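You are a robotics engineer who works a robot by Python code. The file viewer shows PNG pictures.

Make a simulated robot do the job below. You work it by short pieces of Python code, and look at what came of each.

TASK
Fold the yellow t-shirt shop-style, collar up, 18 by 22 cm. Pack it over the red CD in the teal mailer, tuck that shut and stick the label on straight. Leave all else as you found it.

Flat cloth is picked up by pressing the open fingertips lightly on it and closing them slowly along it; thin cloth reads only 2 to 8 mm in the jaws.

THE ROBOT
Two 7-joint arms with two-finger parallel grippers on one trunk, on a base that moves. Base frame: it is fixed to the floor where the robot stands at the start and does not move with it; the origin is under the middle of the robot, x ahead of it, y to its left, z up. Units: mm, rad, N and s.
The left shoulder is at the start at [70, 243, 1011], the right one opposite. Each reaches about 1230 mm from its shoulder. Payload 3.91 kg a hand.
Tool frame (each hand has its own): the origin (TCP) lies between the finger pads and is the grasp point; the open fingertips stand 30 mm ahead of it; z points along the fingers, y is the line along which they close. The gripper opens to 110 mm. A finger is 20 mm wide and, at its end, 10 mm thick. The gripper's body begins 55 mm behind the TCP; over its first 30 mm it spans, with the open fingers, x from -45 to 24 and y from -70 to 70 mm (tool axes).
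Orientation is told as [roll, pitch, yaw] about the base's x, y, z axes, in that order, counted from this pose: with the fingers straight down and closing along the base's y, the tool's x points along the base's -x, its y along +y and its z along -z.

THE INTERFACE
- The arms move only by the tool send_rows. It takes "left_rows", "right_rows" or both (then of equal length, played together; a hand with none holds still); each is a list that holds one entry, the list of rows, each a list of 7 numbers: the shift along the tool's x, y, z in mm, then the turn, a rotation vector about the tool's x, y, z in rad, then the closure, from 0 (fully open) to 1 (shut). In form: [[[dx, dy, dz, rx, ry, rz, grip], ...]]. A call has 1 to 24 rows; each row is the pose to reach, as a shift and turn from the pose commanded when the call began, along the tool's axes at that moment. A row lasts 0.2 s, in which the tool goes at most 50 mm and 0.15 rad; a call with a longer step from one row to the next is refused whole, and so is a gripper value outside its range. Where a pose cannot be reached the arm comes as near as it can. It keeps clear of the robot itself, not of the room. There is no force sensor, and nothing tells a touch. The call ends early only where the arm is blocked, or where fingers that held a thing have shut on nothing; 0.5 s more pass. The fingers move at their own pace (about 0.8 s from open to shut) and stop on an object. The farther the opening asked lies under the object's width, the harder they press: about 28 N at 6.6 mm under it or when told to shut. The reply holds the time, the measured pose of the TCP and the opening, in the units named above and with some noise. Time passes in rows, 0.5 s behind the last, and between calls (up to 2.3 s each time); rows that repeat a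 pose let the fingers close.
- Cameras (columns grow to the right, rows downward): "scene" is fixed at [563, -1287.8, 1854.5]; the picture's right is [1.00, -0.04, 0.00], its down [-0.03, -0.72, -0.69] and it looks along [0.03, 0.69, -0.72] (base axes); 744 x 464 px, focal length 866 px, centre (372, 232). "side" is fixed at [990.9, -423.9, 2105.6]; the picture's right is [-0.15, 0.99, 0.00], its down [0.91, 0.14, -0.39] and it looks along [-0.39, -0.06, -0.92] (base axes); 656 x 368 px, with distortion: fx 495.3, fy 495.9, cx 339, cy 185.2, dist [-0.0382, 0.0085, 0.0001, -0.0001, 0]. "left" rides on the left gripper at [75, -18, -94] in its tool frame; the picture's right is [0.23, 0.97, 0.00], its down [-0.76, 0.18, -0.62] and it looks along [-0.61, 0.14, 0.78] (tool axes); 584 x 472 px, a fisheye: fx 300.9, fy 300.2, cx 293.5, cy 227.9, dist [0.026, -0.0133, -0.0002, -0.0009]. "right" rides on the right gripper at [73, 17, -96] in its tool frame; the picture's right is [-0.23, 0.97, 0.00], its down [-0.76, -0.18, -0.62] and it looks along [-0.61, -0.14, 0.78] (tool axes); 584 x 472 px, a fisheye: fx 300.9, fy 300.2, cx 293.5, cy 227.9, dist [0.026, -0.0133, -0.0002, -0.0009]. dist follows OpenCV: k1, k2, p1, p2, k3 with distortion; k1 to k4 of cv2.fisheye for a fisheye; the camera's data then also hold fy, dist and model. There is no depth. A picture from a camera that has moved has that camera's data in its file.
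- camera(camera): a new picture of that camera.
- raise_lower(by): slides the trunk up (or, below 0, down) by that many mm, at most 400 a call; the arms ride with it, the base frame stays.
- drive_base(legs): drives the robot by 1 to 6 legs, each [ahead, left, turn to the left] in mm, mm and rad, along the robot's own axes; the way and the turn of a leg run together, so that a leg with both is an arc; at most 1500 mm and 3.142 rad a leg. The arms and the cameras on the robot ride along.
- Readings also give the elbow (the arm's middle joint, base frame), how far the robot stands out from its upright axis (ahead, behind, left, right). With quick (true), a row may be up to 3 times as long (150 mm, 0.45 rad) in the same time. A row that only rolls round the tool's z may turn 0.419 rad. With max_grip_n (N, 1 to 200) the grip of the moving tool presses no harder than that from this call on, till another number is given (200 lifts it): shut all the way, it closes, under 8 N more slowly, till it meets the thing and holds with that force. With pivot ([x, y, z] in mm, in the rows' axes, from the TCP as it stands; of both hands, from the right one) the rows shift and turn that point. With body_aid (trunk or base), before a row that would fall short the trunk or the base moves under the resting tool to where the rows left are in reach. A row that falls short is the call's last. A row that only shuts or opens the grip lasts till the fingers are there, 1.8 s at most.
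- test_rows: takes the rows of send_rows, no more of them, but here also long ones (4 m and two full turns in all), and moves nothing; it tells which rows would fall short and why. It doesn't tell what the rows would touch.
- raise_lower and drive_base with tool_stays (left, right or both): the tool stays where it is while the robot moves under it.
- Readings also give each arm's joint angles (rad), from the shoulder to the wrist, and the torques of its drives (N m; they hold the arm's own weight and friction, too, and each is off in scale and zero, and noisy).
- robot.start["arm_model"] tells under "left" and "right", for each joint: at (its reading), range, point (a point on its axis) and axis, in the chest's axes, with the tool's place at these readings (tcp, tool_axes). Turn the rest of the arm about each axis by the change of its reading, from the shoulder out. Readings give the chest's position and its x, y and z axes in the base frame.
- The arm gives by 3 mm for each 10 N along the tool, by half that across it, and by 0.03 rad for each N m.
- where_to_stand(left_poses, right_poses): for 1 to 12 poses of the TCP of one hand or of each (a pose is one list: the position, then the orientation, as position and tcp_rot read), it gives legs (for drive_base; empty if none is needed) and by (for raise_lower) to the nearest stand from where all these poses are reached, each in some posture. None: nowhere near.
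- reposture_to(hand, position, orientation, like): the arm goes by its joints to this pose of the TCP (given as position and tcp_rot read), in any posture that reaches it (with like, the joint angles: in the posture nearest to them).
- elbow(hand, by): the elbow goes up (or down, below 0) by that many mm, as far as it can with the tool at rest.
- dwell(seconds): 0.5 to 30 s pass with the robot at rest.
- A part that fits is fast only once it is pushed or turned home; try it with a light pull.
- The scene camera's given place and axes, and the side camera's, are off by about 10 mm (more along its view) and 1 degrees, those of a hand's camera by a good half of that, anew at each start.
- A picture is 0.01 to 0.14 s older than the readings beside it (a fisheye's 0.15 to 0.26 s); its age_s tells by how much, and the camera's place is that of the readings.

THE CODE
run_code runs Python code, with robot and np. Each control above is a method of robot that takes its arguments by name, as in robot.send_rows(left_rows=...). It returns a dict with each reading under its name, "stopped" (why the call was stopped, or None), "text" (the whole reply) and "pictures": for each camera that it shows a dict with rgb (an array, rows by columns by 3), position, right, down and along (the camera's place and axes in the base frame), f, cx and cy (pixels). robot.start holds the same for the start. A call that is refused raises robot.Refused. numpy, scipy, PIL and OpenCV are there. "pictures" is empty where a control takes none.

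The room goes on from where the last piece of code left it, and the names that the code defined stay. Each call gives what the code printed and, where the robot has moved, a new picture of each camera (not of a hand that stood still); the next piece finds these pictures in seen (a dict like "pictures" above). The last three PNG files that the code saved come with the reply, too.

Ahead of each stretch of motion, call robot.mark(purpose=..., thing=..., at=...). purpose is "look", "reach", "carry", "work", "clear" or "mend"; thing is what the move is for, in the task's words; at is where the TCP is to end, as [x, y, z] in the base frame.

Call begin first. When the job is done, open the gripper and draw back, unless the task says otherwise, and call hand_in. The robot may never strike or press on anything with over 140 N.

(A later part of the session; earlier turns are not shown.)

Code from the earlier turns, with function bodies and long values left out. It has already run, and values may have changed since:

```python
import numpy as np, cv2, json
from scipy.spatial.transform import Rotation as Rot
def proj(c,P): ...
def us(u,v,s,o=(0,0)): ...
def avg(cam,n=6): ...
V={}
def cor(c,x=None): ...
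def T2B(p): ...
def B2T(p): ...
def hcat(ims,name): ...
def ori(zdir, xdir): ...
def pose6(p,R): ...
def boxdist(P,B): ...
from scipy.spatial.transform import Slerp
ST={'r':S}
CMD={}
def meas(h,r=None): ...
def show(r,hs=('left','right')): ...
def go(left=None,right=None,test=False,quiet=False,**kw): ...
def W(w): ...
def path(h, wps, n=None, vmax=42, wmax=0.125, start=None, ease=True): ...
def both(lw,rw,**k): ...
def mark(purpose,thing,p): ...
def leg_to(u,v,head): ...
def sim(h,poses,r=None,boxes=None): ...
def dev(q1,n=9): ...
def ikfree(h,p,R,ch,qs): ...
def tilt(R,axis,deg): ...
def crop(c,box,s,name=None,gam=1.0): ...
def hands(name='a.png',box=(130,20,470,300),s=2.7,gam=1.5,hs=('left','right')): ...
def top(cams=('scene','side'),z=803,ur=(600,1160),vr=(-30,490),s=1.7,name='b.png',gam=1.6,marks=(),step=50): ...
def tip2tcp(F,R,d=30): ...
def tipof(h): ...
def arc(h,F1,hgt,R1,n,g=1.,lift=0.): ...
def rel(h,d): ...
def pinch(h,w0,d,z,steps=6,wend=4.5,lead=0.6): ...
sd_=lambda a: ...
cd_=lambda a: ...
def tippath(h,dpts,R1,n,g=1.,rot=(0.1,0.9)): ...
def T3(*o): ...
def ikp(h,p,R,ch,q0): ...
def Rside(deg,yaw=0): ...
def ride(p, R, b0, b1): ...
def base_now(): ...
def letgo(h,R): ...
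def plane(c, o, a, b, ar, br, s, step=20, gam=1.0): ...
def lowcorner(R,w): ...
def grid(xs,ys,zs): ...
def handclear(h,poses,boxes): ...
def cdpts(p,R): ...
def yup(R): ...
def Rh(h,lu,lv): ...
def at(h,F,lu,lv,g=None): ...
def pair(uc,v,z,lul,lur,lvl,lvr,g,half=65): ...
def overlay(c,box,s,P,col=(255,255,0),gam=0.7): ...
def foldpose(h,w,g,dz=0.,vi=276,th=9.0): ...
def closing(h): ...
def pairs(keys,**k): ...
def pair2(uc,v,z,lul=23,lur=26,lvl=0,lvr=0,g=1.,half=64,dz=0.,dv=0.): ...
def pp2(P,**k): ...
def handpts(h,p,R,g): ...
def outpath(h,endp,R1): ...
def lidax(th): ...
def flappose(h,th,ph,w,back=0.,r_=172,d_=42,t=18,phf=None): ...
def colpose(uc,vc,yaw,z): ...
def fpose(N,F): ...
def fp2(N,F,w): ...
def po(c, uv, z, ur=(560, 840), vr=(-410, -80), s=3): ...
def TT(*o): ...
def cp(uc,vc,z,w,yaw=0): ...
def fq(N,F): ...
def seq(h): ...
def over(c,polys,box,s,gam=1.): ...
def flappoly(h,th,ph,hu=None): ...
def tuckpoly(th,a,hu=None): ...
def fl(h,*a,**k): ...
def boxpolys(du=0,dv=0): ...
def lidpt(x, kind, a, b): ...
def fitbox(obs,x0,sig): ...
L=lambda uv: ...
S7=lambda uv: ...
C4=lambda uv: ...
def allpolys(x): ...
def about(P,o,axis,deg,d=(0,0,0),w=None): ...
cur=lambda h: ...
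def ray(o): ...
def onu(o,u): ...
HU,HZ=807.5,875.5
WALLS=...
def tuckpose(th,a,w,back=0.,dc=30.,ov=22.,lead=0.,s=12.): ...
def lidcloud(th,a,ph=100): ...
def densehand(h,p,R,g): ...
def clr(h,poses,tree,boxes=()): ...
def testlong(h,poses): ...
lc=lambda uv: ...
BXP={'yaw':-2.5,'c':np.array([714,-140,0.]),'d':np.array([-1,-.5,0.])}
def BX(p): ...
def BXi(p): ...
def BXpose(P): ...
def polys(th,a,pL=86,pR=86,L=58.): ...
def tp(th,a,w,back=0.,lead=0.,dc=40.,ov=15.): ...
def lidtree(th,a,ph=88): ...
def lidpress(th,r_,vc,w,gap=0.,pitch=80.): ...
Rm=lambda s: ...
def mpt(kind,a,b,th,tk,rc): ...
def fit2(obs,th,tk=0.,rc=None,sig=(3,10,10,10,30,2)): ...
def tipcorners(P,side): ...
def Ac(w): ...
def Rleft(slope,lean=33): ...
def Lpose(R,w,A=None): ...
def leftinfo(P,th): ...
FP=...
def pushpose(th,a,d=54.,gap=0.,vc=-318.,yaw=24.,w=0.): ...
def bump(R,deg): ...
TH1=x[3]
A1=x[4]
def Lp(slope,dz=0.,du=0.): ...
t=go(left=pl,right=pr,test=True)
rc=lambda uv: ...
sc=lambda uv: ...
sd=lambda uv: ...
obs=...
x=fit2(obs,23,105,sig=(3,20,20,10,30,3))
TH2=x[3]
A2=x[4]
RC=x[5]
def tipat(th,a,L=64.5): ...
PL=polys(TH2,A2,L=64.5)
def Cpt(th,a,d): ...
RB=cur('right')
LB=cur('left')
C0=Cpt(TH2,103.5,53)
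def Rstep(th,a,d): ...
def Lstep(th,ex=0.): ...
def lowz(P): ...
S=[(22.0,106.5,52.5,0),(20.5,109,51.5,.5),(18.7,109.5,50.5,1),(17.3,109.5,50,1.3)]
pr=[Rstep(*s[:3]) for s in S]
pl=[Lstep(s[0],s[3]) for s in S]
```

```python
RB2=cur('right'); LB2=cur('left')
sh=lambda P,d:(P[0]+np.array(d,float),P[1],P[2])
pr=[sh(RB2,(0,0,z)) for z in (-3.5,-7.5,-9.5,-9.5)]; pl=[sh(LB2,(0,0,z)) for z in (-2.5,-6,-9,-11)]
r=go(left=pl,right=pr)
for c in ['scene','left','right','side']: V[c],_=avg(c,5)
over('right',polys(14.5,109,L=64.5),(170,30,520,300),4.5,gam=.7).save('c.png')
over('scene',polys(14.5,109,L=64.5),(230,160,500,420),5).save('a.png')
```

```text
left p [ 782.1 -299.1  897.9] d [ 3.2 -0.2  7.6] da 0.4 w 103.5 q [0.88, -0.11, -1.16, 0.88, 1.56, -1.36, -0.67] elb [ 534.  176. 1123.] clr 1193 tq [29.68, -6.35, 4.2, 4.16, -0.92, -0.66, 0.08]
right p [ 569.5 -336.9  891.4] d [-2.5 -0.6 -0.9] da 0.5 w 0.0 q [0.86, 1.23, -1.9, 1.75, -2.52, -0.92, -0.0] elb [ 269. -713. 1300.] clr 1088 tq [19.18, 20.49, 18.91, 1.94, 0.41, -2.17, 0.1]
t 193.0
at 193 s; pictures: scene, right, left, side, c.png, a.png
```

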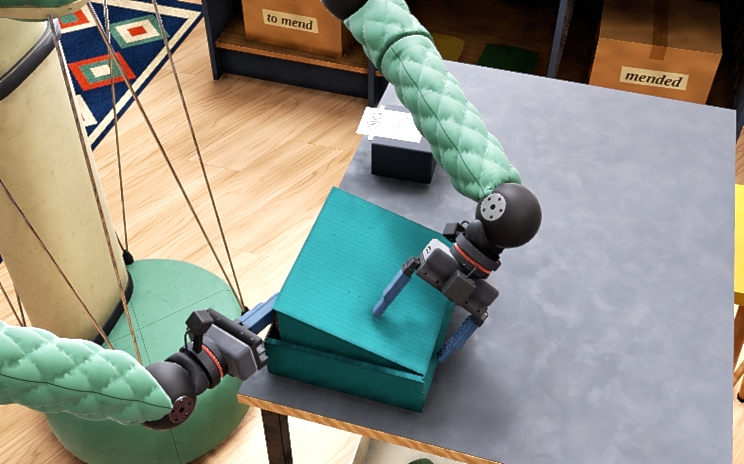

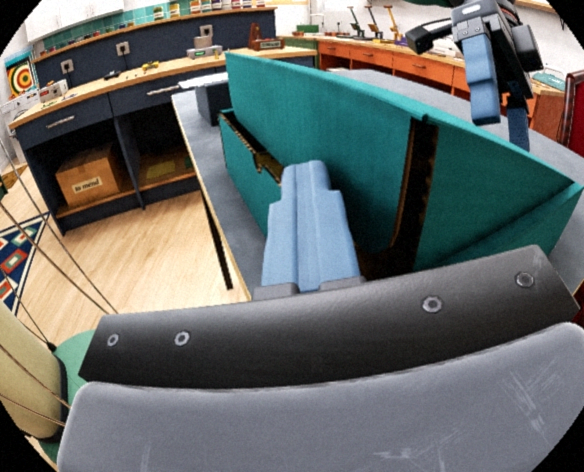

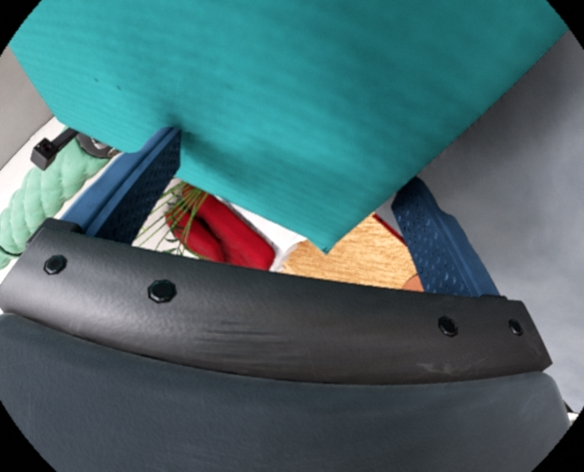

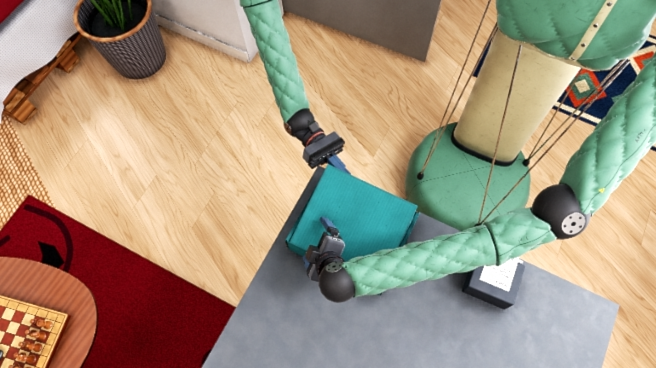

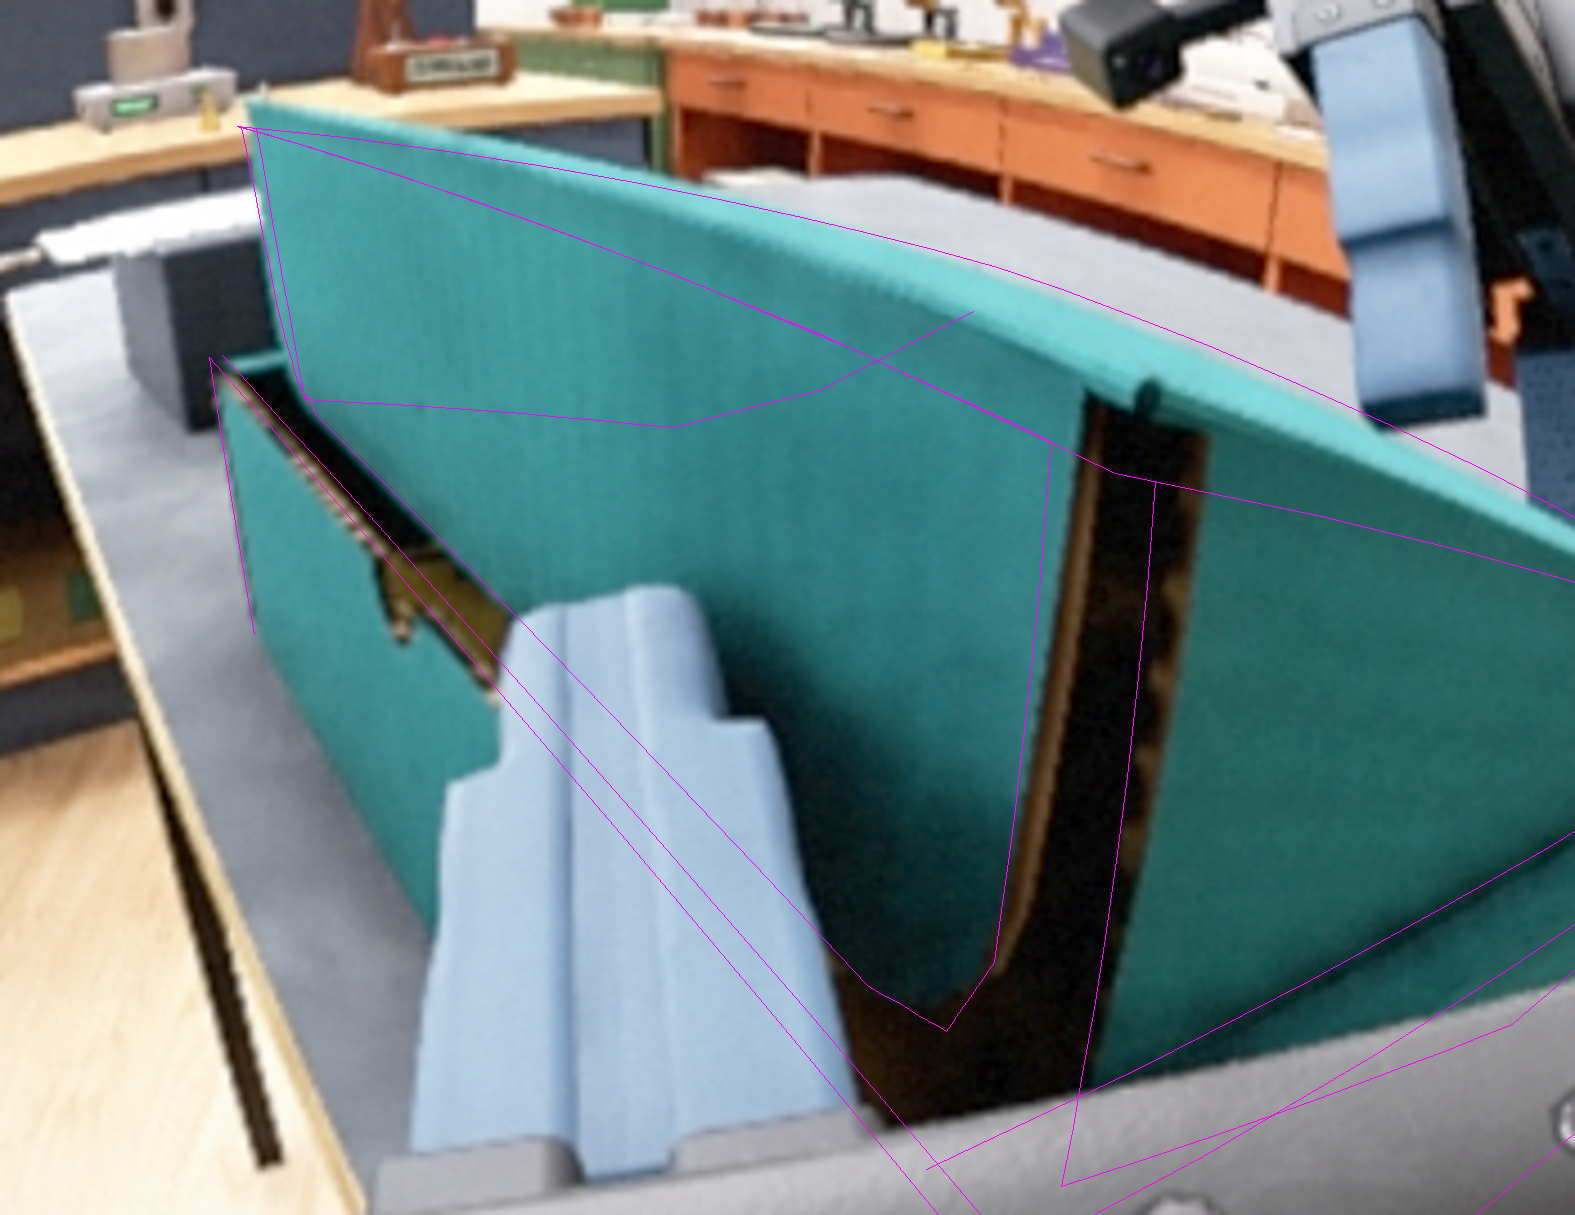

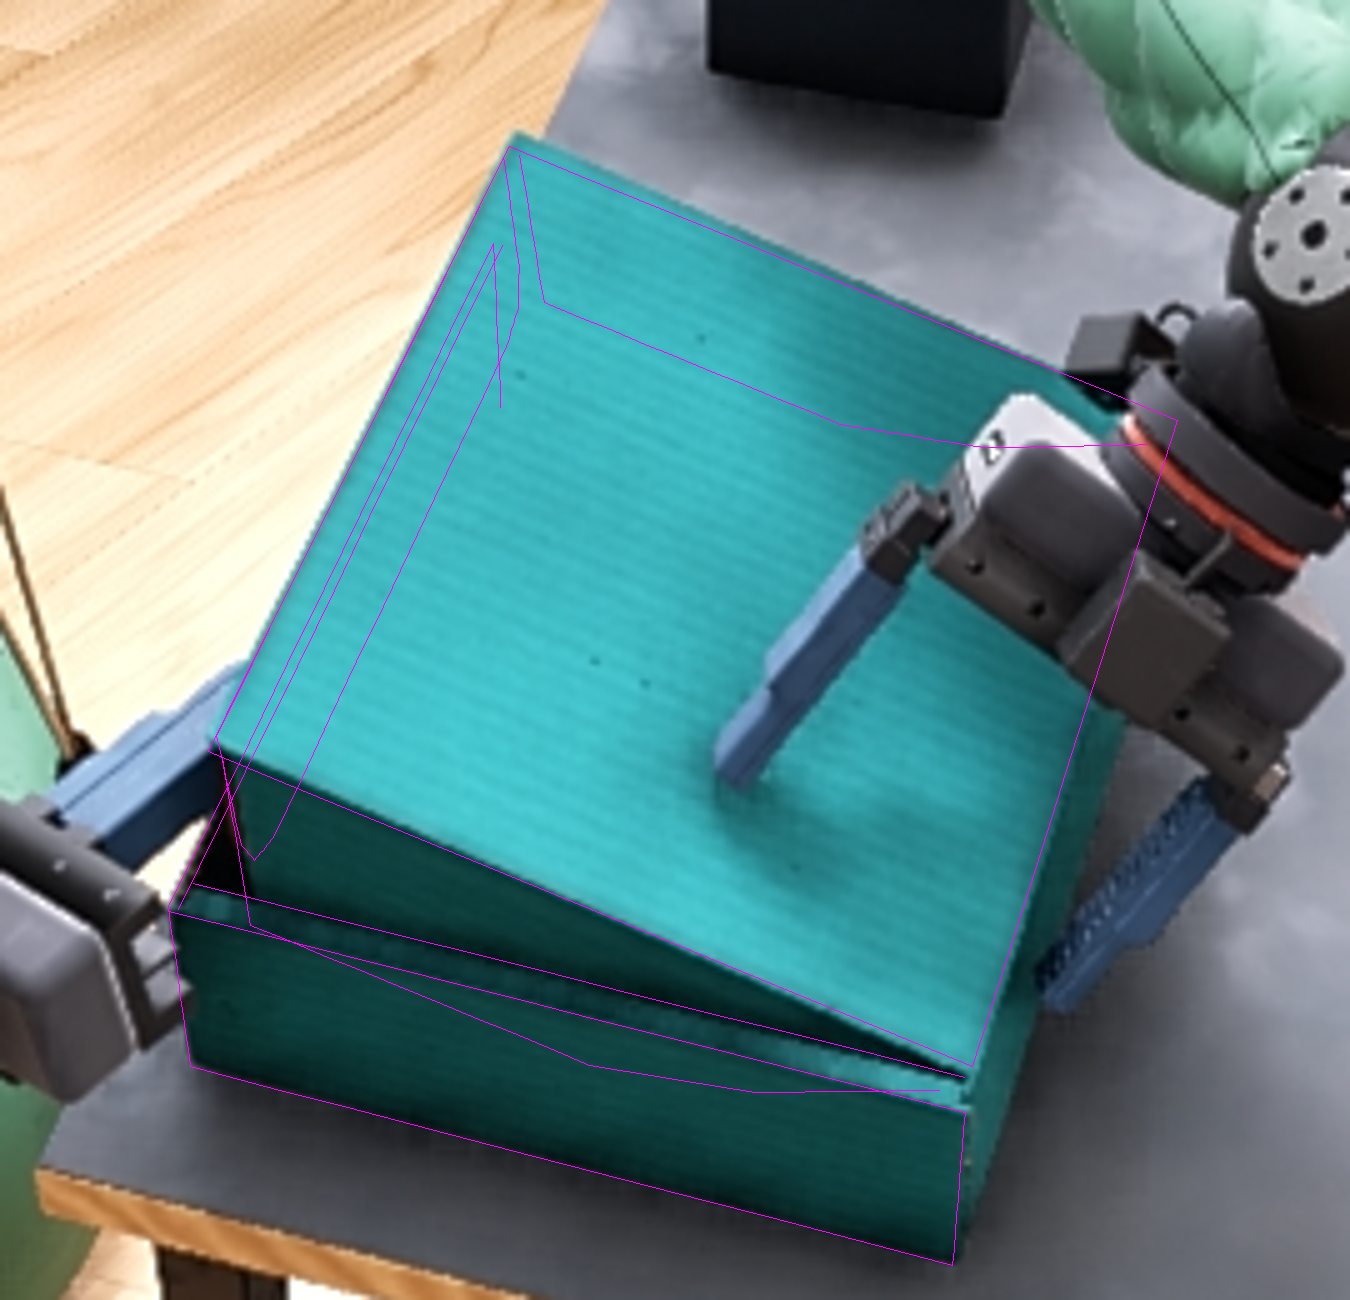

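```python
RB3=cur('right'); LB3=cur('left')
pr=[sh(RB3,(-.1*k,-k*4.5,0.15*k)) for k in (1,2,3,4)]; pl=[sh(LB3,(0,0,z)) for z in (0,-.4,-1,-1.5)]
r=go(left=pl,right=pr)
for c in ['scene','left','right','side']: V[c],_=avg(c,5)
over('right',polys(13.5,108,L=64.5),(170,30,520,300),4.5,gam=.7).save('c.png')
```

```text
left p [ 781.1 -300.2  894.6] d [ 2.2 -1.3  5.8] da 0.6 w 102.8 q [0.88, -0.12, -1.16, 0.87, 1.56, -1.36, -0.66] elb [ 533.  175. 1121.] clr 1192 tq [31.99, -4.32, 6.84, 4.7, -0.92, -0.73, -0.26]
right p [ 569.1 -353.2  891. ] d [-2.5  1.1 -1.9] da 0.5 w 0.0 q [0.86, 1.24, -1.91, 1.73, -2.54, -0.94, 0.02] elb [ 264. -715. 1304.] clr 1096 tq [19.71, 22.39, 18.34, 2.82, 0.75, -2.31, 0.1]
t 194.0
at 194 s; pictures: scene, right, left, side, c.png
```

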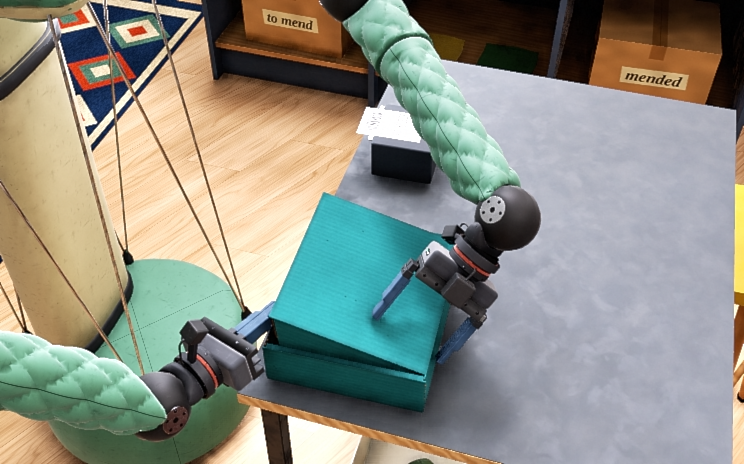

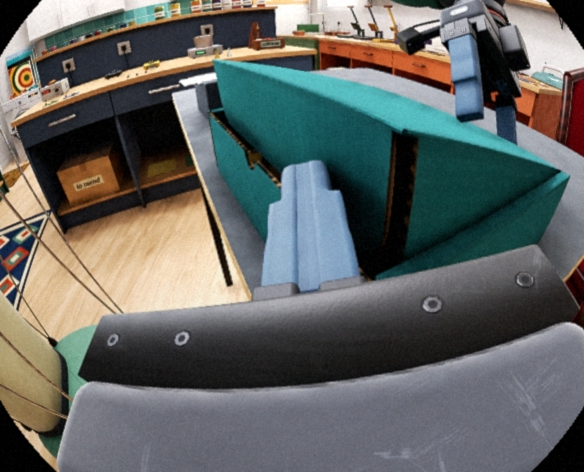

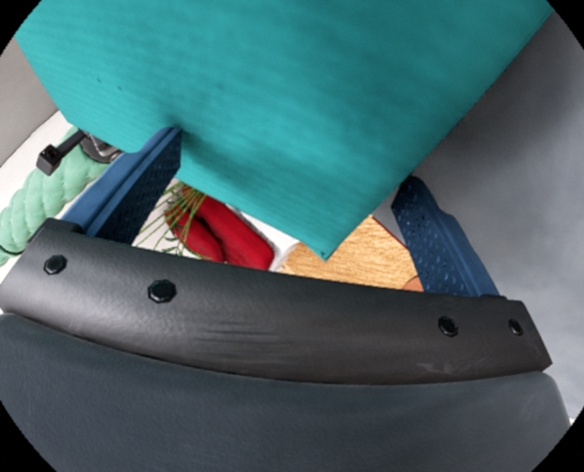

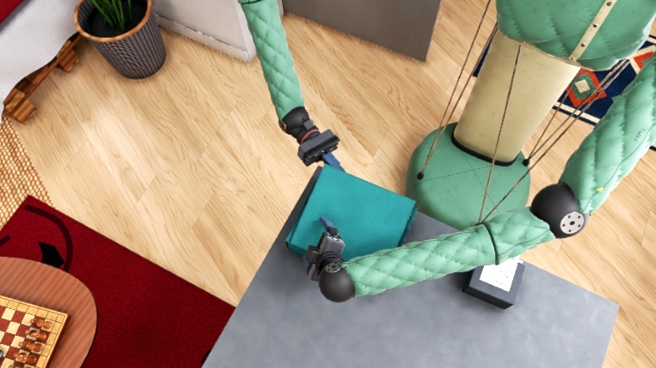

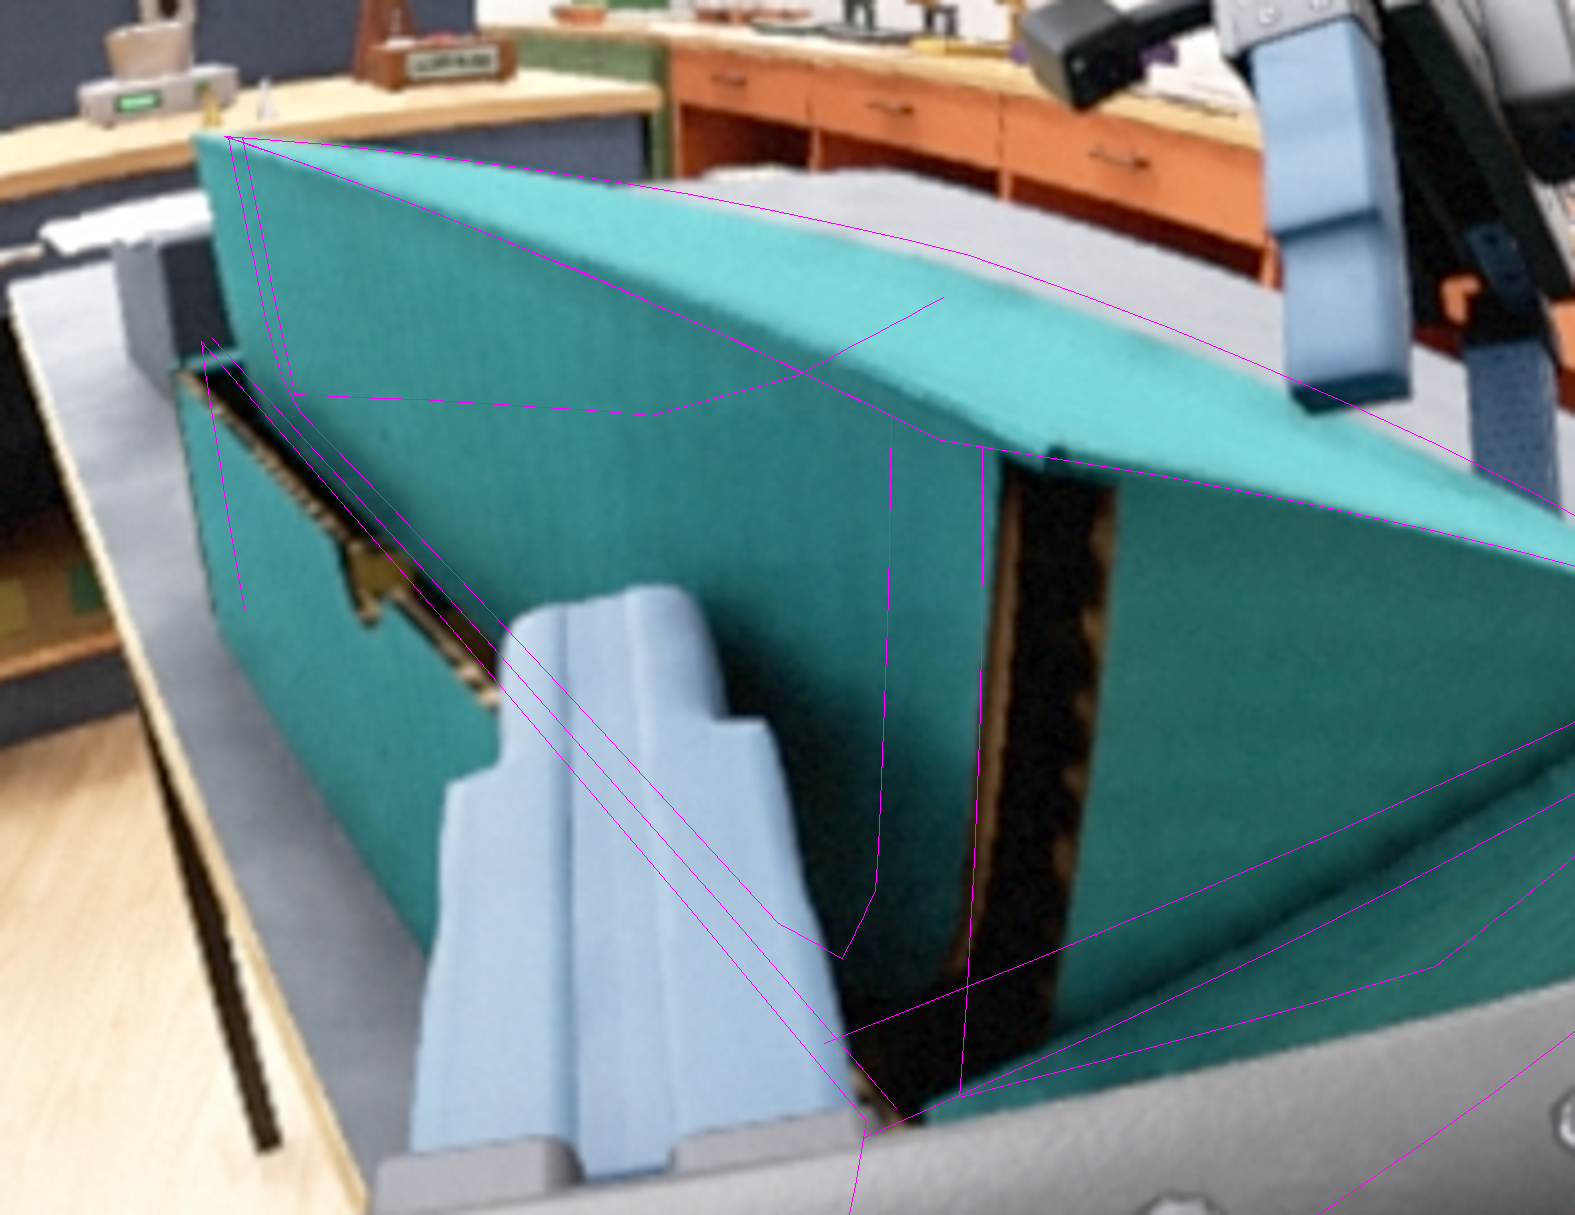

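```python
import inspect,time
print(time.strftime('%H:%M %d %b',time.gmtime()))
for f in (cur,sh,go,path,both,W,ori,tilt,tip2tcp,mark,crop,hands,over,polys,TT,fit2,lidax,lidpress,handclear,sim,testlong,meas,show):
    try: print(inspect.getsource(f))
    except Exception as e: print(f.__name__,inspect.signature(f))
show()
```

```text
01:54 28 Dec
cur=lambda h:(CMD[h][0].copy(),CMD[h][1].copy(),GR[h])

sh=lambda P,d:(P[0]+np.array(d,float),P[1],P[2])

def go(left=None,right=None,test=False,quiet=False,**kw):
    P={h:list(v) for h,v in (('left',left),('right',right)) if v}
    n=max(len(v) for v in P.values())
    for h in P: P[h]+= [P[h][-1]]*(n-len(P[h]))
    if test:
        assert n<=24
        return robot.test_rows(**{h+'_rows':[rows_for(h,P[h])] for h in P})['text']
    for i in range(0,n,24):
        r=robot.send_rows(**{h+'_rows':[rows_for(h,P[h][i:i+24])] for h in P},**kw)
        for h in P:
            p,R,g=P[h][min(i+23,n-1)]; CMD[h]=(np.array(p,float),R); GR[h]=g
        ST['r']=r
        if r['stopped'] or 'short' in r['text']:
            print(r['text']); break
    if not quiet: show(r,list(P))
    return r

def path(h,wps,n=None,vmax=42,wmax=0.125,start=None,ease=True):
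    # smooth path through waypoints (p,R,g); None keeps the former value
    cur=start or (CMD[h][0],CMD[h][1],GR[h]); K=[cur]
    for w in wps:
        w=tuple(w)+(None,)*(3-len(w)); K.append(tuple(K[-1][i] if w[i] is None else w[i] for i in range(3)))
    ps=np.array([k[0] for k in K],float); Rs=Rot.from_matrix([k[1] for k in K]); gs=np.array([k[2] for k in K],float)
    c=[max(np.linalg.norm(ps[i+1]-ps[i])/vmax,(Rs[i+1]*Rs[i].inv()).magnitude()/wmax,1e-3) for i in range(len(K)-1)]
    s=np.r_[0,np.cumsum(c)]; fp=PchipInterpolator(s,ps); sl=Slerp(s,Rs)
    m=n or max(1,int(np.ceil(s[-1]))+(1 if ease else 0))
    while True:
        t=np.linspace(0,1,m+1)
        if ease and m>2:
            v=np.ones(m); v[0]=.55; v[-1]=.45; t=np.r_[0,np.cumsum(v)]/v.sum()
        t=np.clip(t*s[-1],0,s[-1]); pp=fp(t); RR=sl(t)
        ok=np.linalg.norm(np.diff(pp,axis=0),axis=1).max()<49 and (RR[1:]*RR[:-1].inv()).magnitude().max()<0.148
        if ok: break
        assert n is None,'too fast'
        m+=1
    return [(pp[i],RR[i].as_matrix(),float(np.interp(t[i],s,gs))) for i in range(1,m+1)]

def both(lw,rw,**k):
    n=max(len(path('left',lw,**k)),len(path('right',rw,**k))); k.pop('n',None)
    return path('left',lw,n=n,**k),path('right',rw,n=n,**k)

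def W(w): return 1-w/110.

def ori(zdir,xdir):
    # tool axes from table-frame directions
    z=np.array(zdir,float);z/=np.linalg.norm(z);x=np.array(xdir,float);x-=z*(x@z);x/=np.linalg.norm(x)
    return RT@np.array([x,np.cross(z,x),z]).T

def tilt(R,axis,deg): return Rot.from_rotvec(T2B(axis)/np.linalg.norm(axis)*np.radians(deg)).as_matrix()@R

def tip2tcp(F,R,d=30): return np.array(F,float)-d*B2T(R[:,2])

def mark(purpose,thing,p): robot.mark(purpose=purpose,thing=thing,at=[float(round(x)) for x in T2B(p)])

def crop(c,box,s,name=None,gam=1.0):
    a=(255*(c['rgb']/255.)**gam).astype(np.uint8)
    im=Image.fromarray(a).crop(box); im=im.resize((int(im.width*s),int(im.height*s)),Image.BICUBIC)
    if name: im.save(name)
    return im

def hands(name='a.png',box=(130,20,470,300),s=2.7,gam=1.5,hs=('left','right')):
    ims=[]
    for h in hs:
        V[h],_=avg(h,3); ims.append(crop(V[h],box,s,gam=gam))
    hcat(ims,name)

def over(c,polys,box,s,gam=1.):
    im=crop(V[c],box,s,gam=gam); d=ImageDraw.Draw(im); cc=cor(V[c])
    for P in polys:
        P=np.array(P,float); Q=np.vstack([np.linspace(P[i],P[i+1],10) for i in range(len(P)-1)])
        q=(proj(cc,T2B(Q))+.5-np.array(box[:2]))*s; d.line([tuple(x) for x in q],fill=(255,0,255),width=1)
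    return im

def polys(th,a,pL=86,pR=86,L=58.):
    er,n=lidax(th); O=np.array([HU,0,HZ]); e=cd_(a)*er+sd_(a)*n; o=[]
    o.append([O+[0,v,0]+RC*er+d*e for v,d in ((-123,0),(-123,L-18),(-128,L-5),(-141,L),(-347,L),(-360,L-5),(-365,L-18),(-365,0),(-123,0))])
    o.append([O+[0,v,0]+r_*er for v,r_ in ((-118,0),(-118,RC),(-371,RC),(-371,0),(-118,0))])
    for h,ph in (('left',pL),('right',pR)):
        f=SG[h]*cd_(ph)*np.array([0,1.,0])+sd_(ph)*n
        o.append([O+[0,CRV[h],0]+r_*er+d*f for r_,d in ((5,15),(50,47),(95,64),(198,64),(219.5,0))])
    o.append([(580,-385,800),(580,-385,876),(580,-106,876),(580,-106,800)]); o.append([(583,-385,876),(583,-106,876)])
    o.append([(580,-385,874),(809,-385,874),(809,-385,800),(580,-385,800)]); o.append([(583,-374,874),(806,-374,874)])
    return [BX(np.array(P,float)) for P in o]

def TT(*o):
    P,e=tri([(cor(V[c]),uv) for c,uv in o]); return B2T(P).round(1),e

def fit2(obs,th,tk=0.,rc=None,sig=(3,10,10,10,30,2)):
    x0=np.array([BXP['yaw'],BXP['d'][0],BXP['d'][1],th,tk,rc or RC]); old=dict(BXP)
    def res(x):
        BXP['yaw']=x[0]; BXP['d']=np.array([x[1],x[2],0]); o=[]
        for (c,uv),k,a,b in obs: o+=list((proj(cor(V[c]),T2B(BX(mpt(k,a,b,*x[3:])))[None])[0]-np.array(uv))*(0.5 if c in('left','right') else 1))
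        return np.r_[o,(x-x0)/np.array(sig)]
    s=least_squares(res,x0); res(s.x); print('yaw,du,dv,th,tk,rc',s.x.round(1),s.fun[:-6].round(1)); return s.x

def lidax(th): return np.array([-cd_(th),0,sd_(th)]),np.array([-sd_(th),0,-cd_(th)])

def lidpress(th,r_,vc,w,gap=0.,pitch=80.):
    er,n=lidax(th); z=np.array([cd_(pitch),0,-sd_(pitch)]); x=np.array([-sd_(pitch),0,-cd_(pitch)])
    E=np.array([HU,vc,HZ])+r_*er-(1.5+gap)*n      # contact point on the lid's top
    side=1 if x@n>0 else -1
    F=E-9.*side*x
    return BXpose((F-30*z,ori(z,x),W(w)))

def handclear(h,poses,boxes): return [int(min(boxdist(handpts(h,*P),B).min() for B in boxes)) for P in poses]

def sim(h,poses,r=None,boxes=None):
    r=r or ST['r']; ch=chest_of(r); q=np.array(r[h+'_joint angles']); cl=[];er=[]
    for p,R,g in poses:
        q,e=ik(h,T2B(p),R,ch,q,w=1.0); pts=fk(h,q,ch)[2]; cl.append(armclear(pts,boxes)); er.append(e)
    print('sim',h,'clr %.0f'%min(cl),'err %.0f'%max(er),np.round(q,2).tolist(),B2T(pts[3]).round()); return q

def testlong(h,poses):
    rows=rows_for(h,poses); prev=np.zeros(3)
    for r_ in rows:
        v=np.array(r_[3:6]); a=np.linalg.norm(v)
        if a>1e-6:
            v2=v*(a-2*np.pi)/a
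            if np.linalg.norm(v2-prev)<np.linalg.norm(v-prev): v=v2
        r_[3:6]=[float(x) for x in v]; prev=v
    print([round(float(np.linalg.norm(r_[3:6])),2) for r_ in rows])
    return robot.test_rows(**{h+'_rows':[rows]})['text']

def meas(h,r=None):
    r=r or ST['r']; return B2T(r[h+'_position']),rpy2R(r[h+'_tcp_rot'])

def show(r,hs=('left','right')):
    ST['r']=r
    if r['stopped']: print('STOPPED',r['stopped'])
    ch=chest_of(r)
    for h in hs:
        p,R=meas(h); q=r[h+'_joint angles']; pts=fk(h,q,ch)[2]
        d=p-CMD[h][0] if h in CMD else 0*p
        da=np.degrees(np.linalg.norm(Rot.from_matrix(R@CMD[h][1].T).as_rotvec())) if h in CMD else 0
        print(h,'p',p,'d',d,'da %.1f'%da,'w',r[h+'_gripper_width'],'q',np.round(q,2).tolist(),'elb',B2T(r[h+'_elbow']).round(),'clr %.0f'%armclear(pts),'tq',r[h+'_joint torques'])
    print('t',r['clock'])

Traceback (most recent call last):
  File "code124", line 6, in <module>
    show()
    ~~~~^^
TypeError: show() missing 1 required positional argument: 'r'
at 194 s; pictures: none, as the robot has not moved
```

```python
show(ST['r']); print(CMD['left'][0],CMD['right'][0],BXP)
for c in ('scene','side','left','right'): V[c],_=avg(c,4)
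def cbox(c,P,m):
    q=proj(cor(V[c]),T2B(np.array(P,float))); return (int(q[:,0].min()-m),int(q[:,1].min()-m),int(q[:,0].max()+m),int(q[:,1].max()+m))
Pb=[(580,-385,800),(580,-106,876),(809,-385,800),(809,-106,876),(580,-385,930),(580,-106,930)]
b1=cbox('scene',Pb,25); b2=cbox('side',Pb,25); print(b1,b2)
over('scene',polys(13.5,108,L=64.5)[0:2]+polys(13.5,108)[4:],b1,5).save('a.png')
over('side',polys(13.5,108,L=64.5)[0:2]+polys(13.5,108)[4:],b2,7).save('b.png')
hcat([crop(V['left'],(0,0,584,472),1.6,gam=1.2),crop(V['right'],(0,0,584,472),1.6,gam=1.2)],'c.png')
```

```text
left p [ 781.1 -300.2  894.6] d [ 2.2 -1.3  5.8] da 0.6 w 102.8 q [0.88, -0.12, -1.16, 0.87, 1.56, -1.36, -0.66] elb [ 533.  175. 1121.] clr 1192 tq [31.99, -4.32, 6.84, 4.7, -0.92, -0.73, -0.26]
right p [ 569.1 -353.2  891. ] d [-2.5  1.1 -1.9] da 0.5 w 0.0 q [0.86, 1.24, -1.91, 1.73, -2.54, -0.94, 0.02] elb [ 264. -715. 1304.] clr 1096 tq [19.71, 22.39, 18.34, 2.82, 0.75, -2.31, 0.1]
t 194.0
[ 778.9 -298.9  888.8] [ 571.7 -354.3  892.9] {'yaw': np.float64(-0.5686698810373793), 'c': array([ 714., -140.,    0.]), 'd': array([-0.5,  3.6,  0. ])}
(235, 160, 492, 439) (261, 134, 445, 313)
at 194 s; pictures: a.png, b.png, c.png
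```

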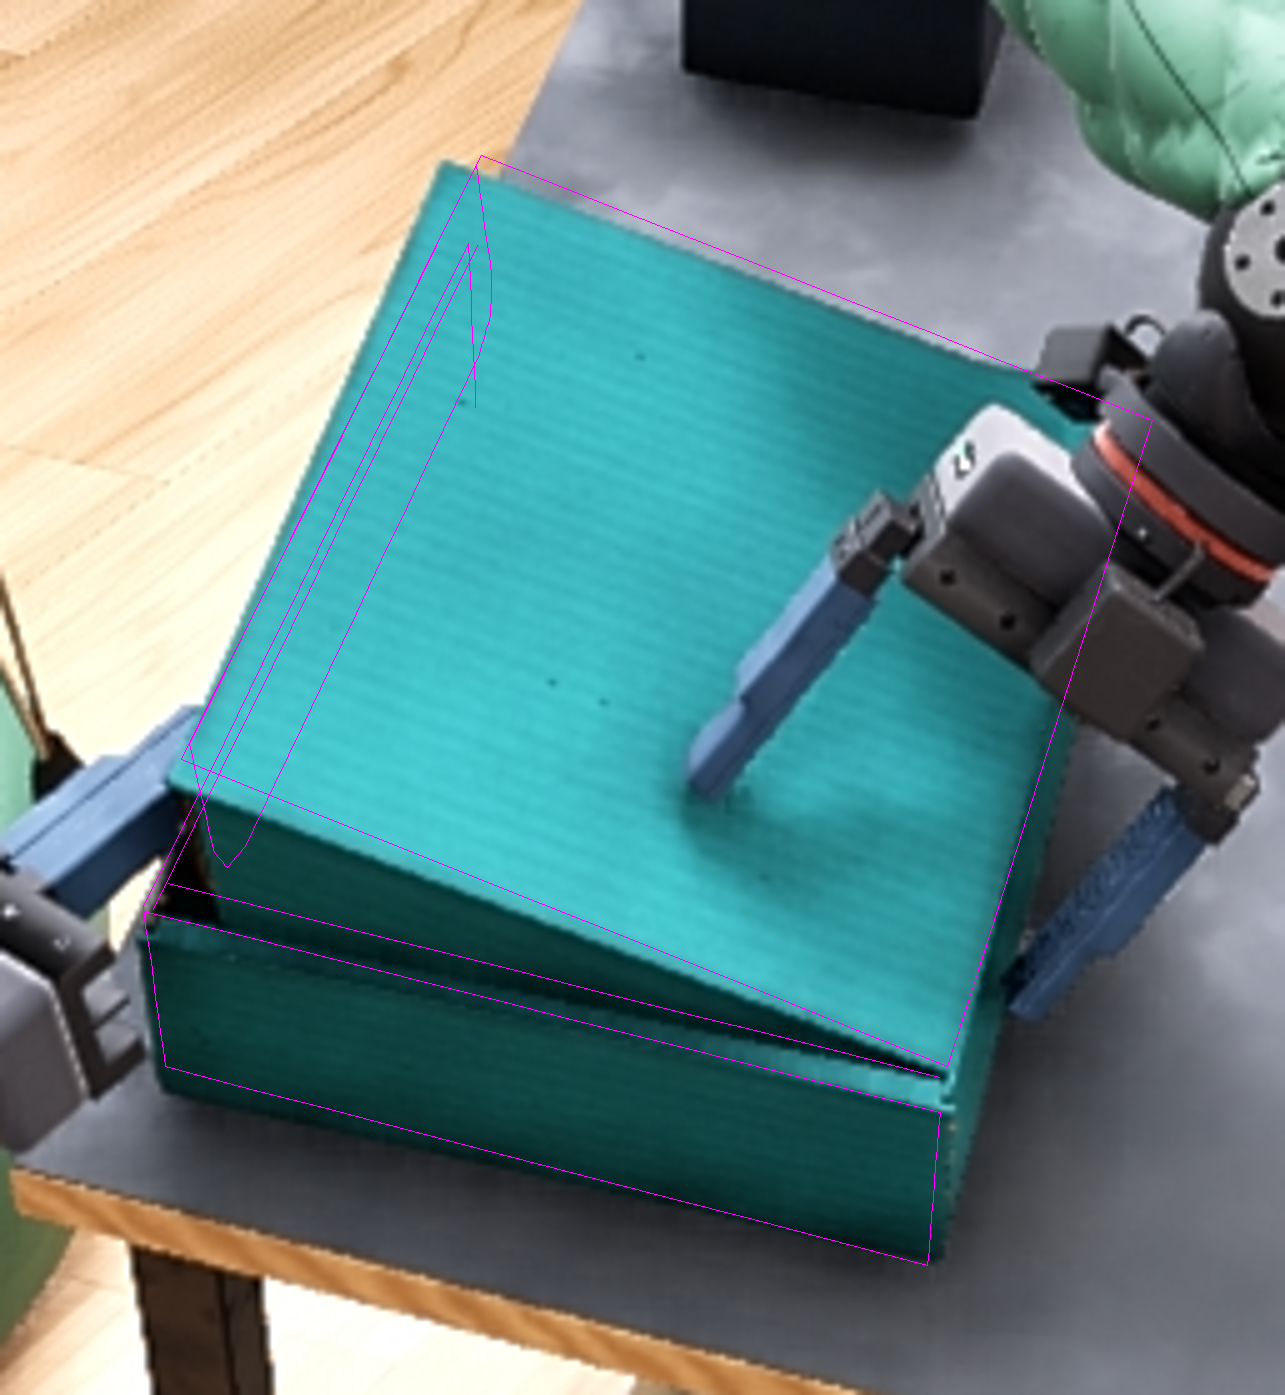

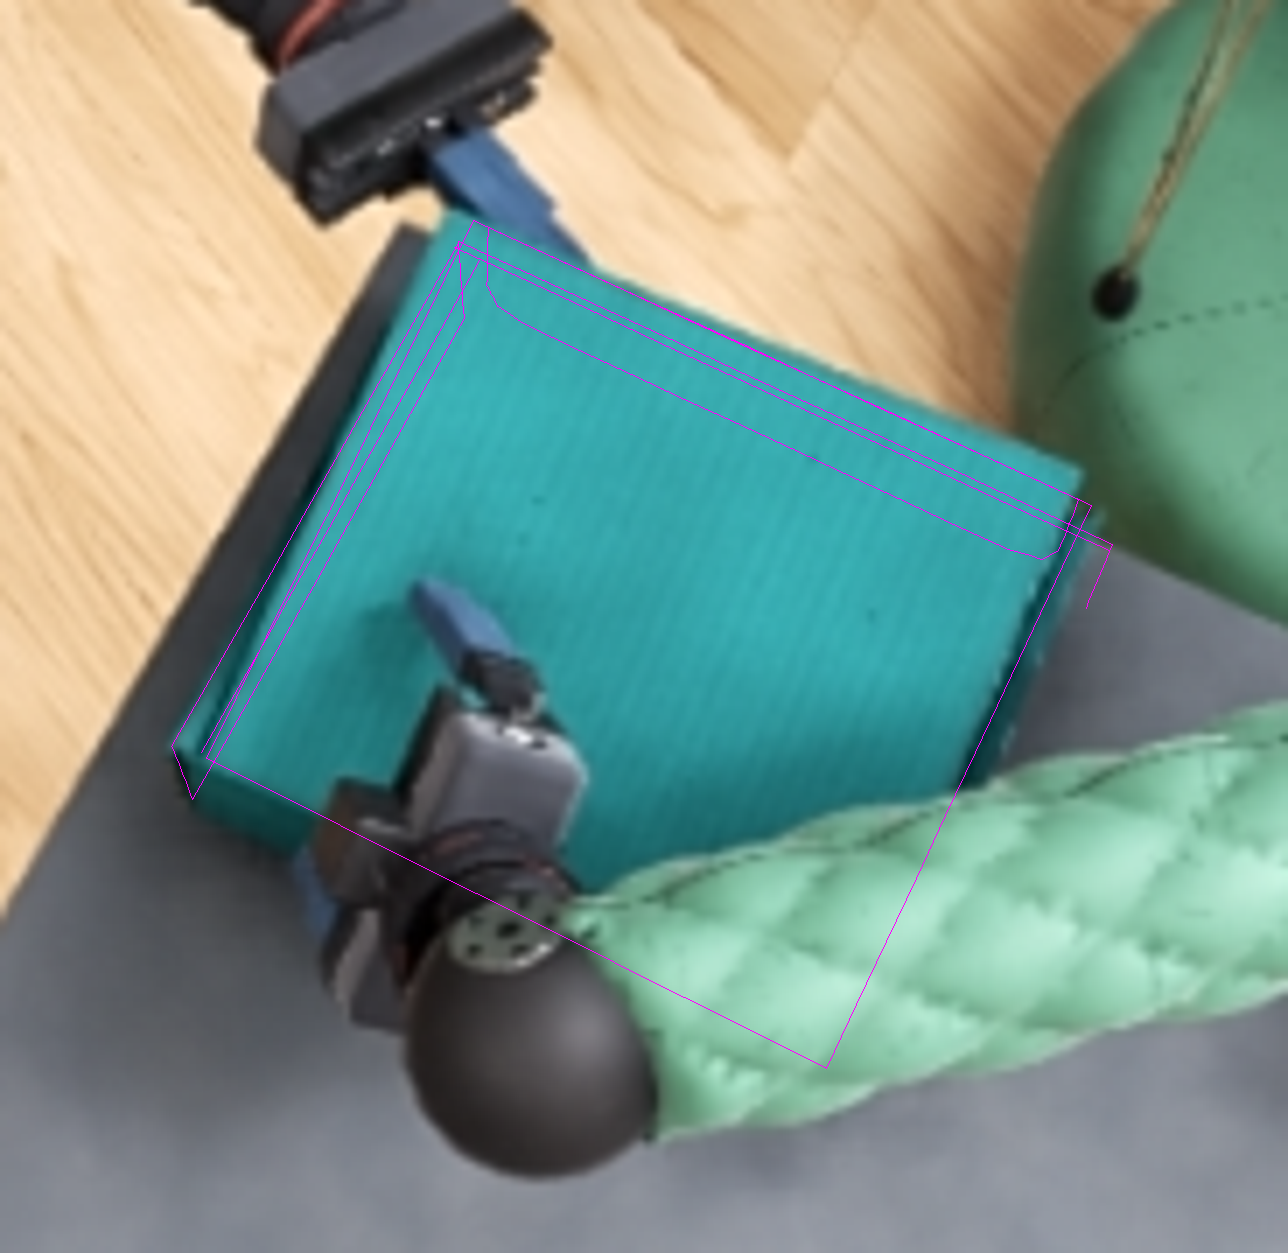

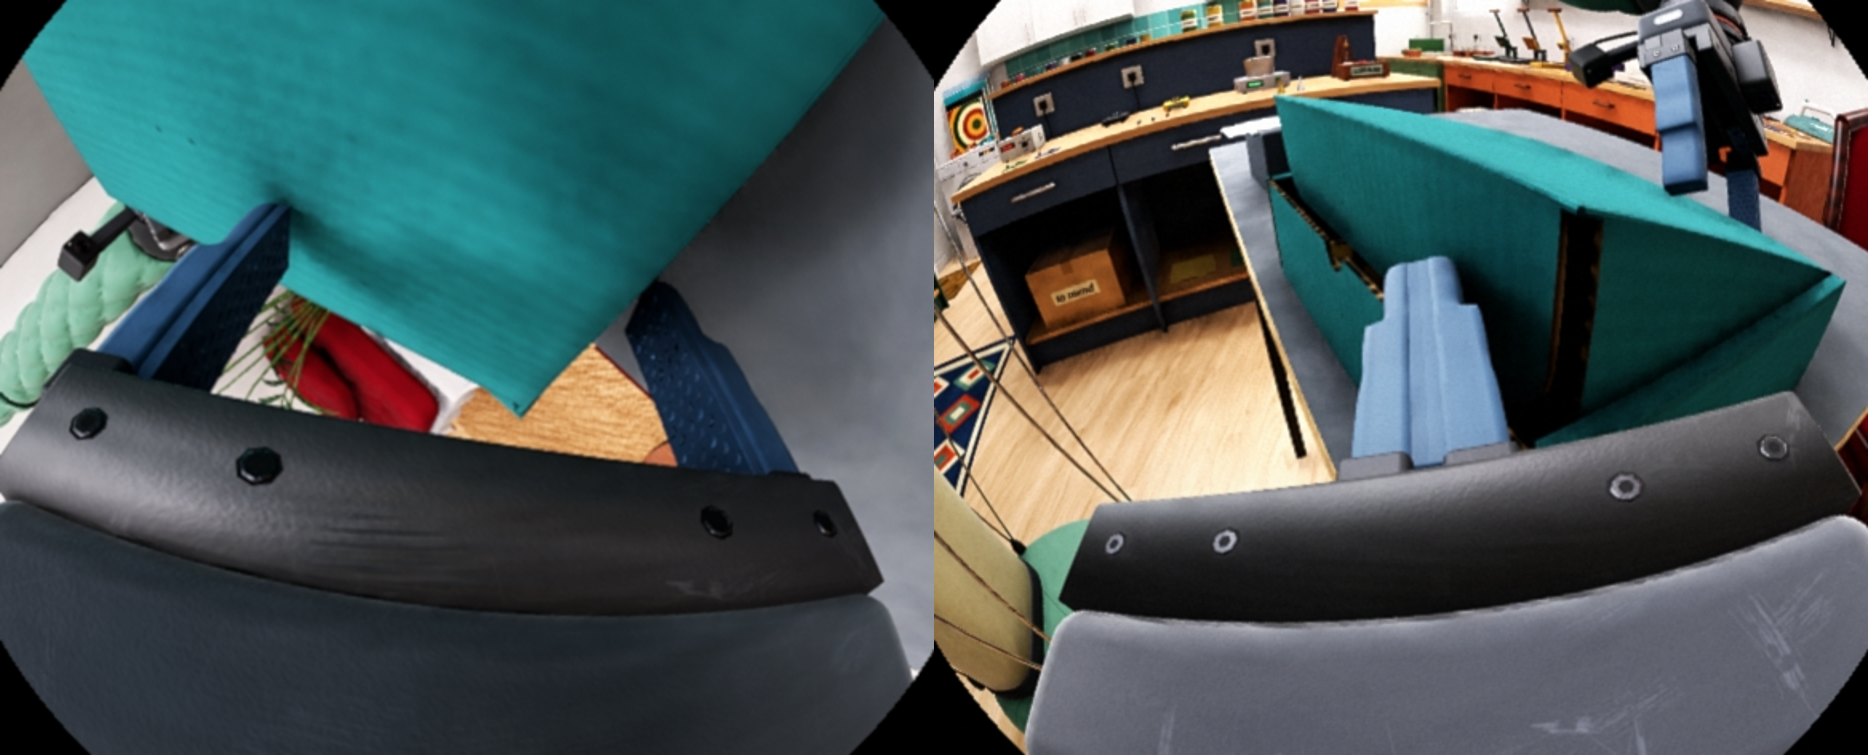

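```python
S=lambda x,y:('scene',us(x,y,5,b1[:2])); D=lambda x,y:('side',us(x,y,7,b2[:2]))
obs=[(S(443,160),'lid',-118,0),(S(168,778),'lid',-371,0),(S(955,1108),'box',(809,-385,874),0),(S(943,1258),'box',(809,-385,800),0),(S(137,935),'box',(580,-385,876),0),(S(158,1090),'box',(580,-385,800),0),(D(1083,472),'lid',-118,0),(D(447,210),'lid',-371,0),(D(172,742),'box',(809,-385,874),0)]
x=fit2(obs,13.5,108)
Pr=cur('right'); Pl=cur('left')
def frontpress(u,v,z,pitch=55.,yaw=0.):
    zd=np.array([cd_(pitch)*cd_(yaw),cd_(pitch)*sd_(yaw),-sd_(pitch)]); xd=np.array([sd_(pitch)*cd_(yaw),sd_(pitch)*sd_(yaw),cd_(pitch)])
    F=np.array([u,v,z])+9*xd   # lowest edge of the tip at (u,v,z)
    return BXpose((F-30*zd,ori(zd,xd),1.))
for yaw in (0,20,35):
    Pp=frontpress(597,-250,905,55,yaw)
    pr=path('right',[sh(Pr,(-22,0,1)),(Pr[0]+[-40,20,35],Slerp([0,1],Rot.from_matrix([Pr[1],Pp[1]]))(0.25).as_matrix(),1.),Pp],vmax=25)
    print(yaw,len(pr),Pp[0].round()); sim('right',pr); print(go(right=pr,test=True)[:400])
```

```text
yaw,du,dv,th,tk,rc [  2.1  -9.4   0.9  14.  108.  224.7] [-0.5  0.1  1.  -0.1 -1.1  0.1 -1.2  0.7  0.5 -0.5  0.8  0.5 -0.2 -0.4  0.7  0.2  0.1  1.6]
0 14 [ 582. -254.  935.]
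sim right clr 1087 err 0 [1.1, 1.11, -1.93, 2.27, 0.18, -1.1, -1.52] [ 352. -689. 1313.]
every row is in reach
20 13 [ 583. -257.  935.]
sim right clr 1090 err 0 [1.35, 1.13, -2.22, 2.25, 0.16, -0.79, -1.71] [ 364. -695. 1371.]
every row is in reach
35 11 [ 584. -259.  935.]
sim right clr 1089 err 0 [1.64, 1.04, -2.57, 2.21, 0.06, -0.55, -1.69] [ 411. -674. 1438.]
every row is in reach
at 194 s; pictures: scene, side
```

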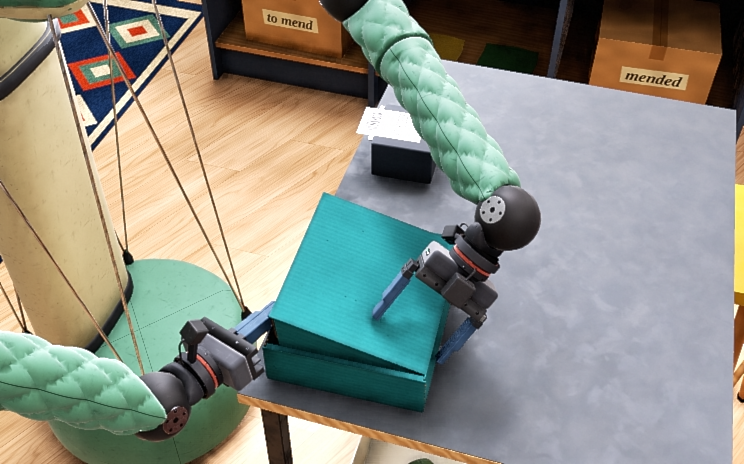

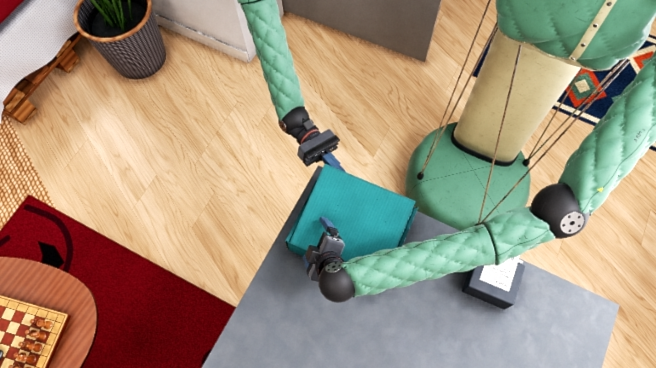

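```python
Pp=frontpress(558,-255,905,55,15)
Rm=lambda t:Slerp([0,1],Rot.from_matrix([Pr[1],Pp[1]]))(t).as_matrix()
pr=path('right',[sh(Pr,(-22,0,1)),(Pr[0]+[-34,20,12],Rm(0.25),1.),Pp],vmax=16)
print(len(pr)); 
for P in pr[:8]: print(P[0].round(), (P[0]+30*B2T(P[1][:,2])).round())
pl=[Pl]*2+path('left',[sh(Pl,(0,0,-21.5))],n=7)
print(go(left=pl,right=pr,test=True))
Bx=[np.array([[569,-390,800],[805,-100,876]],float)]
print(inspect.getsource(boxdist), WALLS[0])
```

```text
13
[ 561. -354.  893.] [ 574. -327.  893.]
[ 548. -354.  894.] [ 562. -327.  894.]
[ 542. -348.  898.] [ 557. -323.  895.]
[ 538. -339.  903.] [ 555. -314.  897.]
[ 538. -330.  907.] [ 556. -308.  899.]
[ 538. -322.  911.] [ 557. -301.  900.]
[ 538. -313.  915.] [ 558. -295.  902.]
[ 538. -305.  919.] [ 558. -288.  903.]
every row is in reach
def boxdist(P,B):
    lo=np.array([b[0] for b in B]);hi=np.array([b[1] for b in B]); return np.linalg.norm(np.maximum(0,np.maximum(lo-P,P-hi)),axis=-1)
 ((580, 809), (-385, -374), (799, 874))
at 194 s; pictures: scene, side
```

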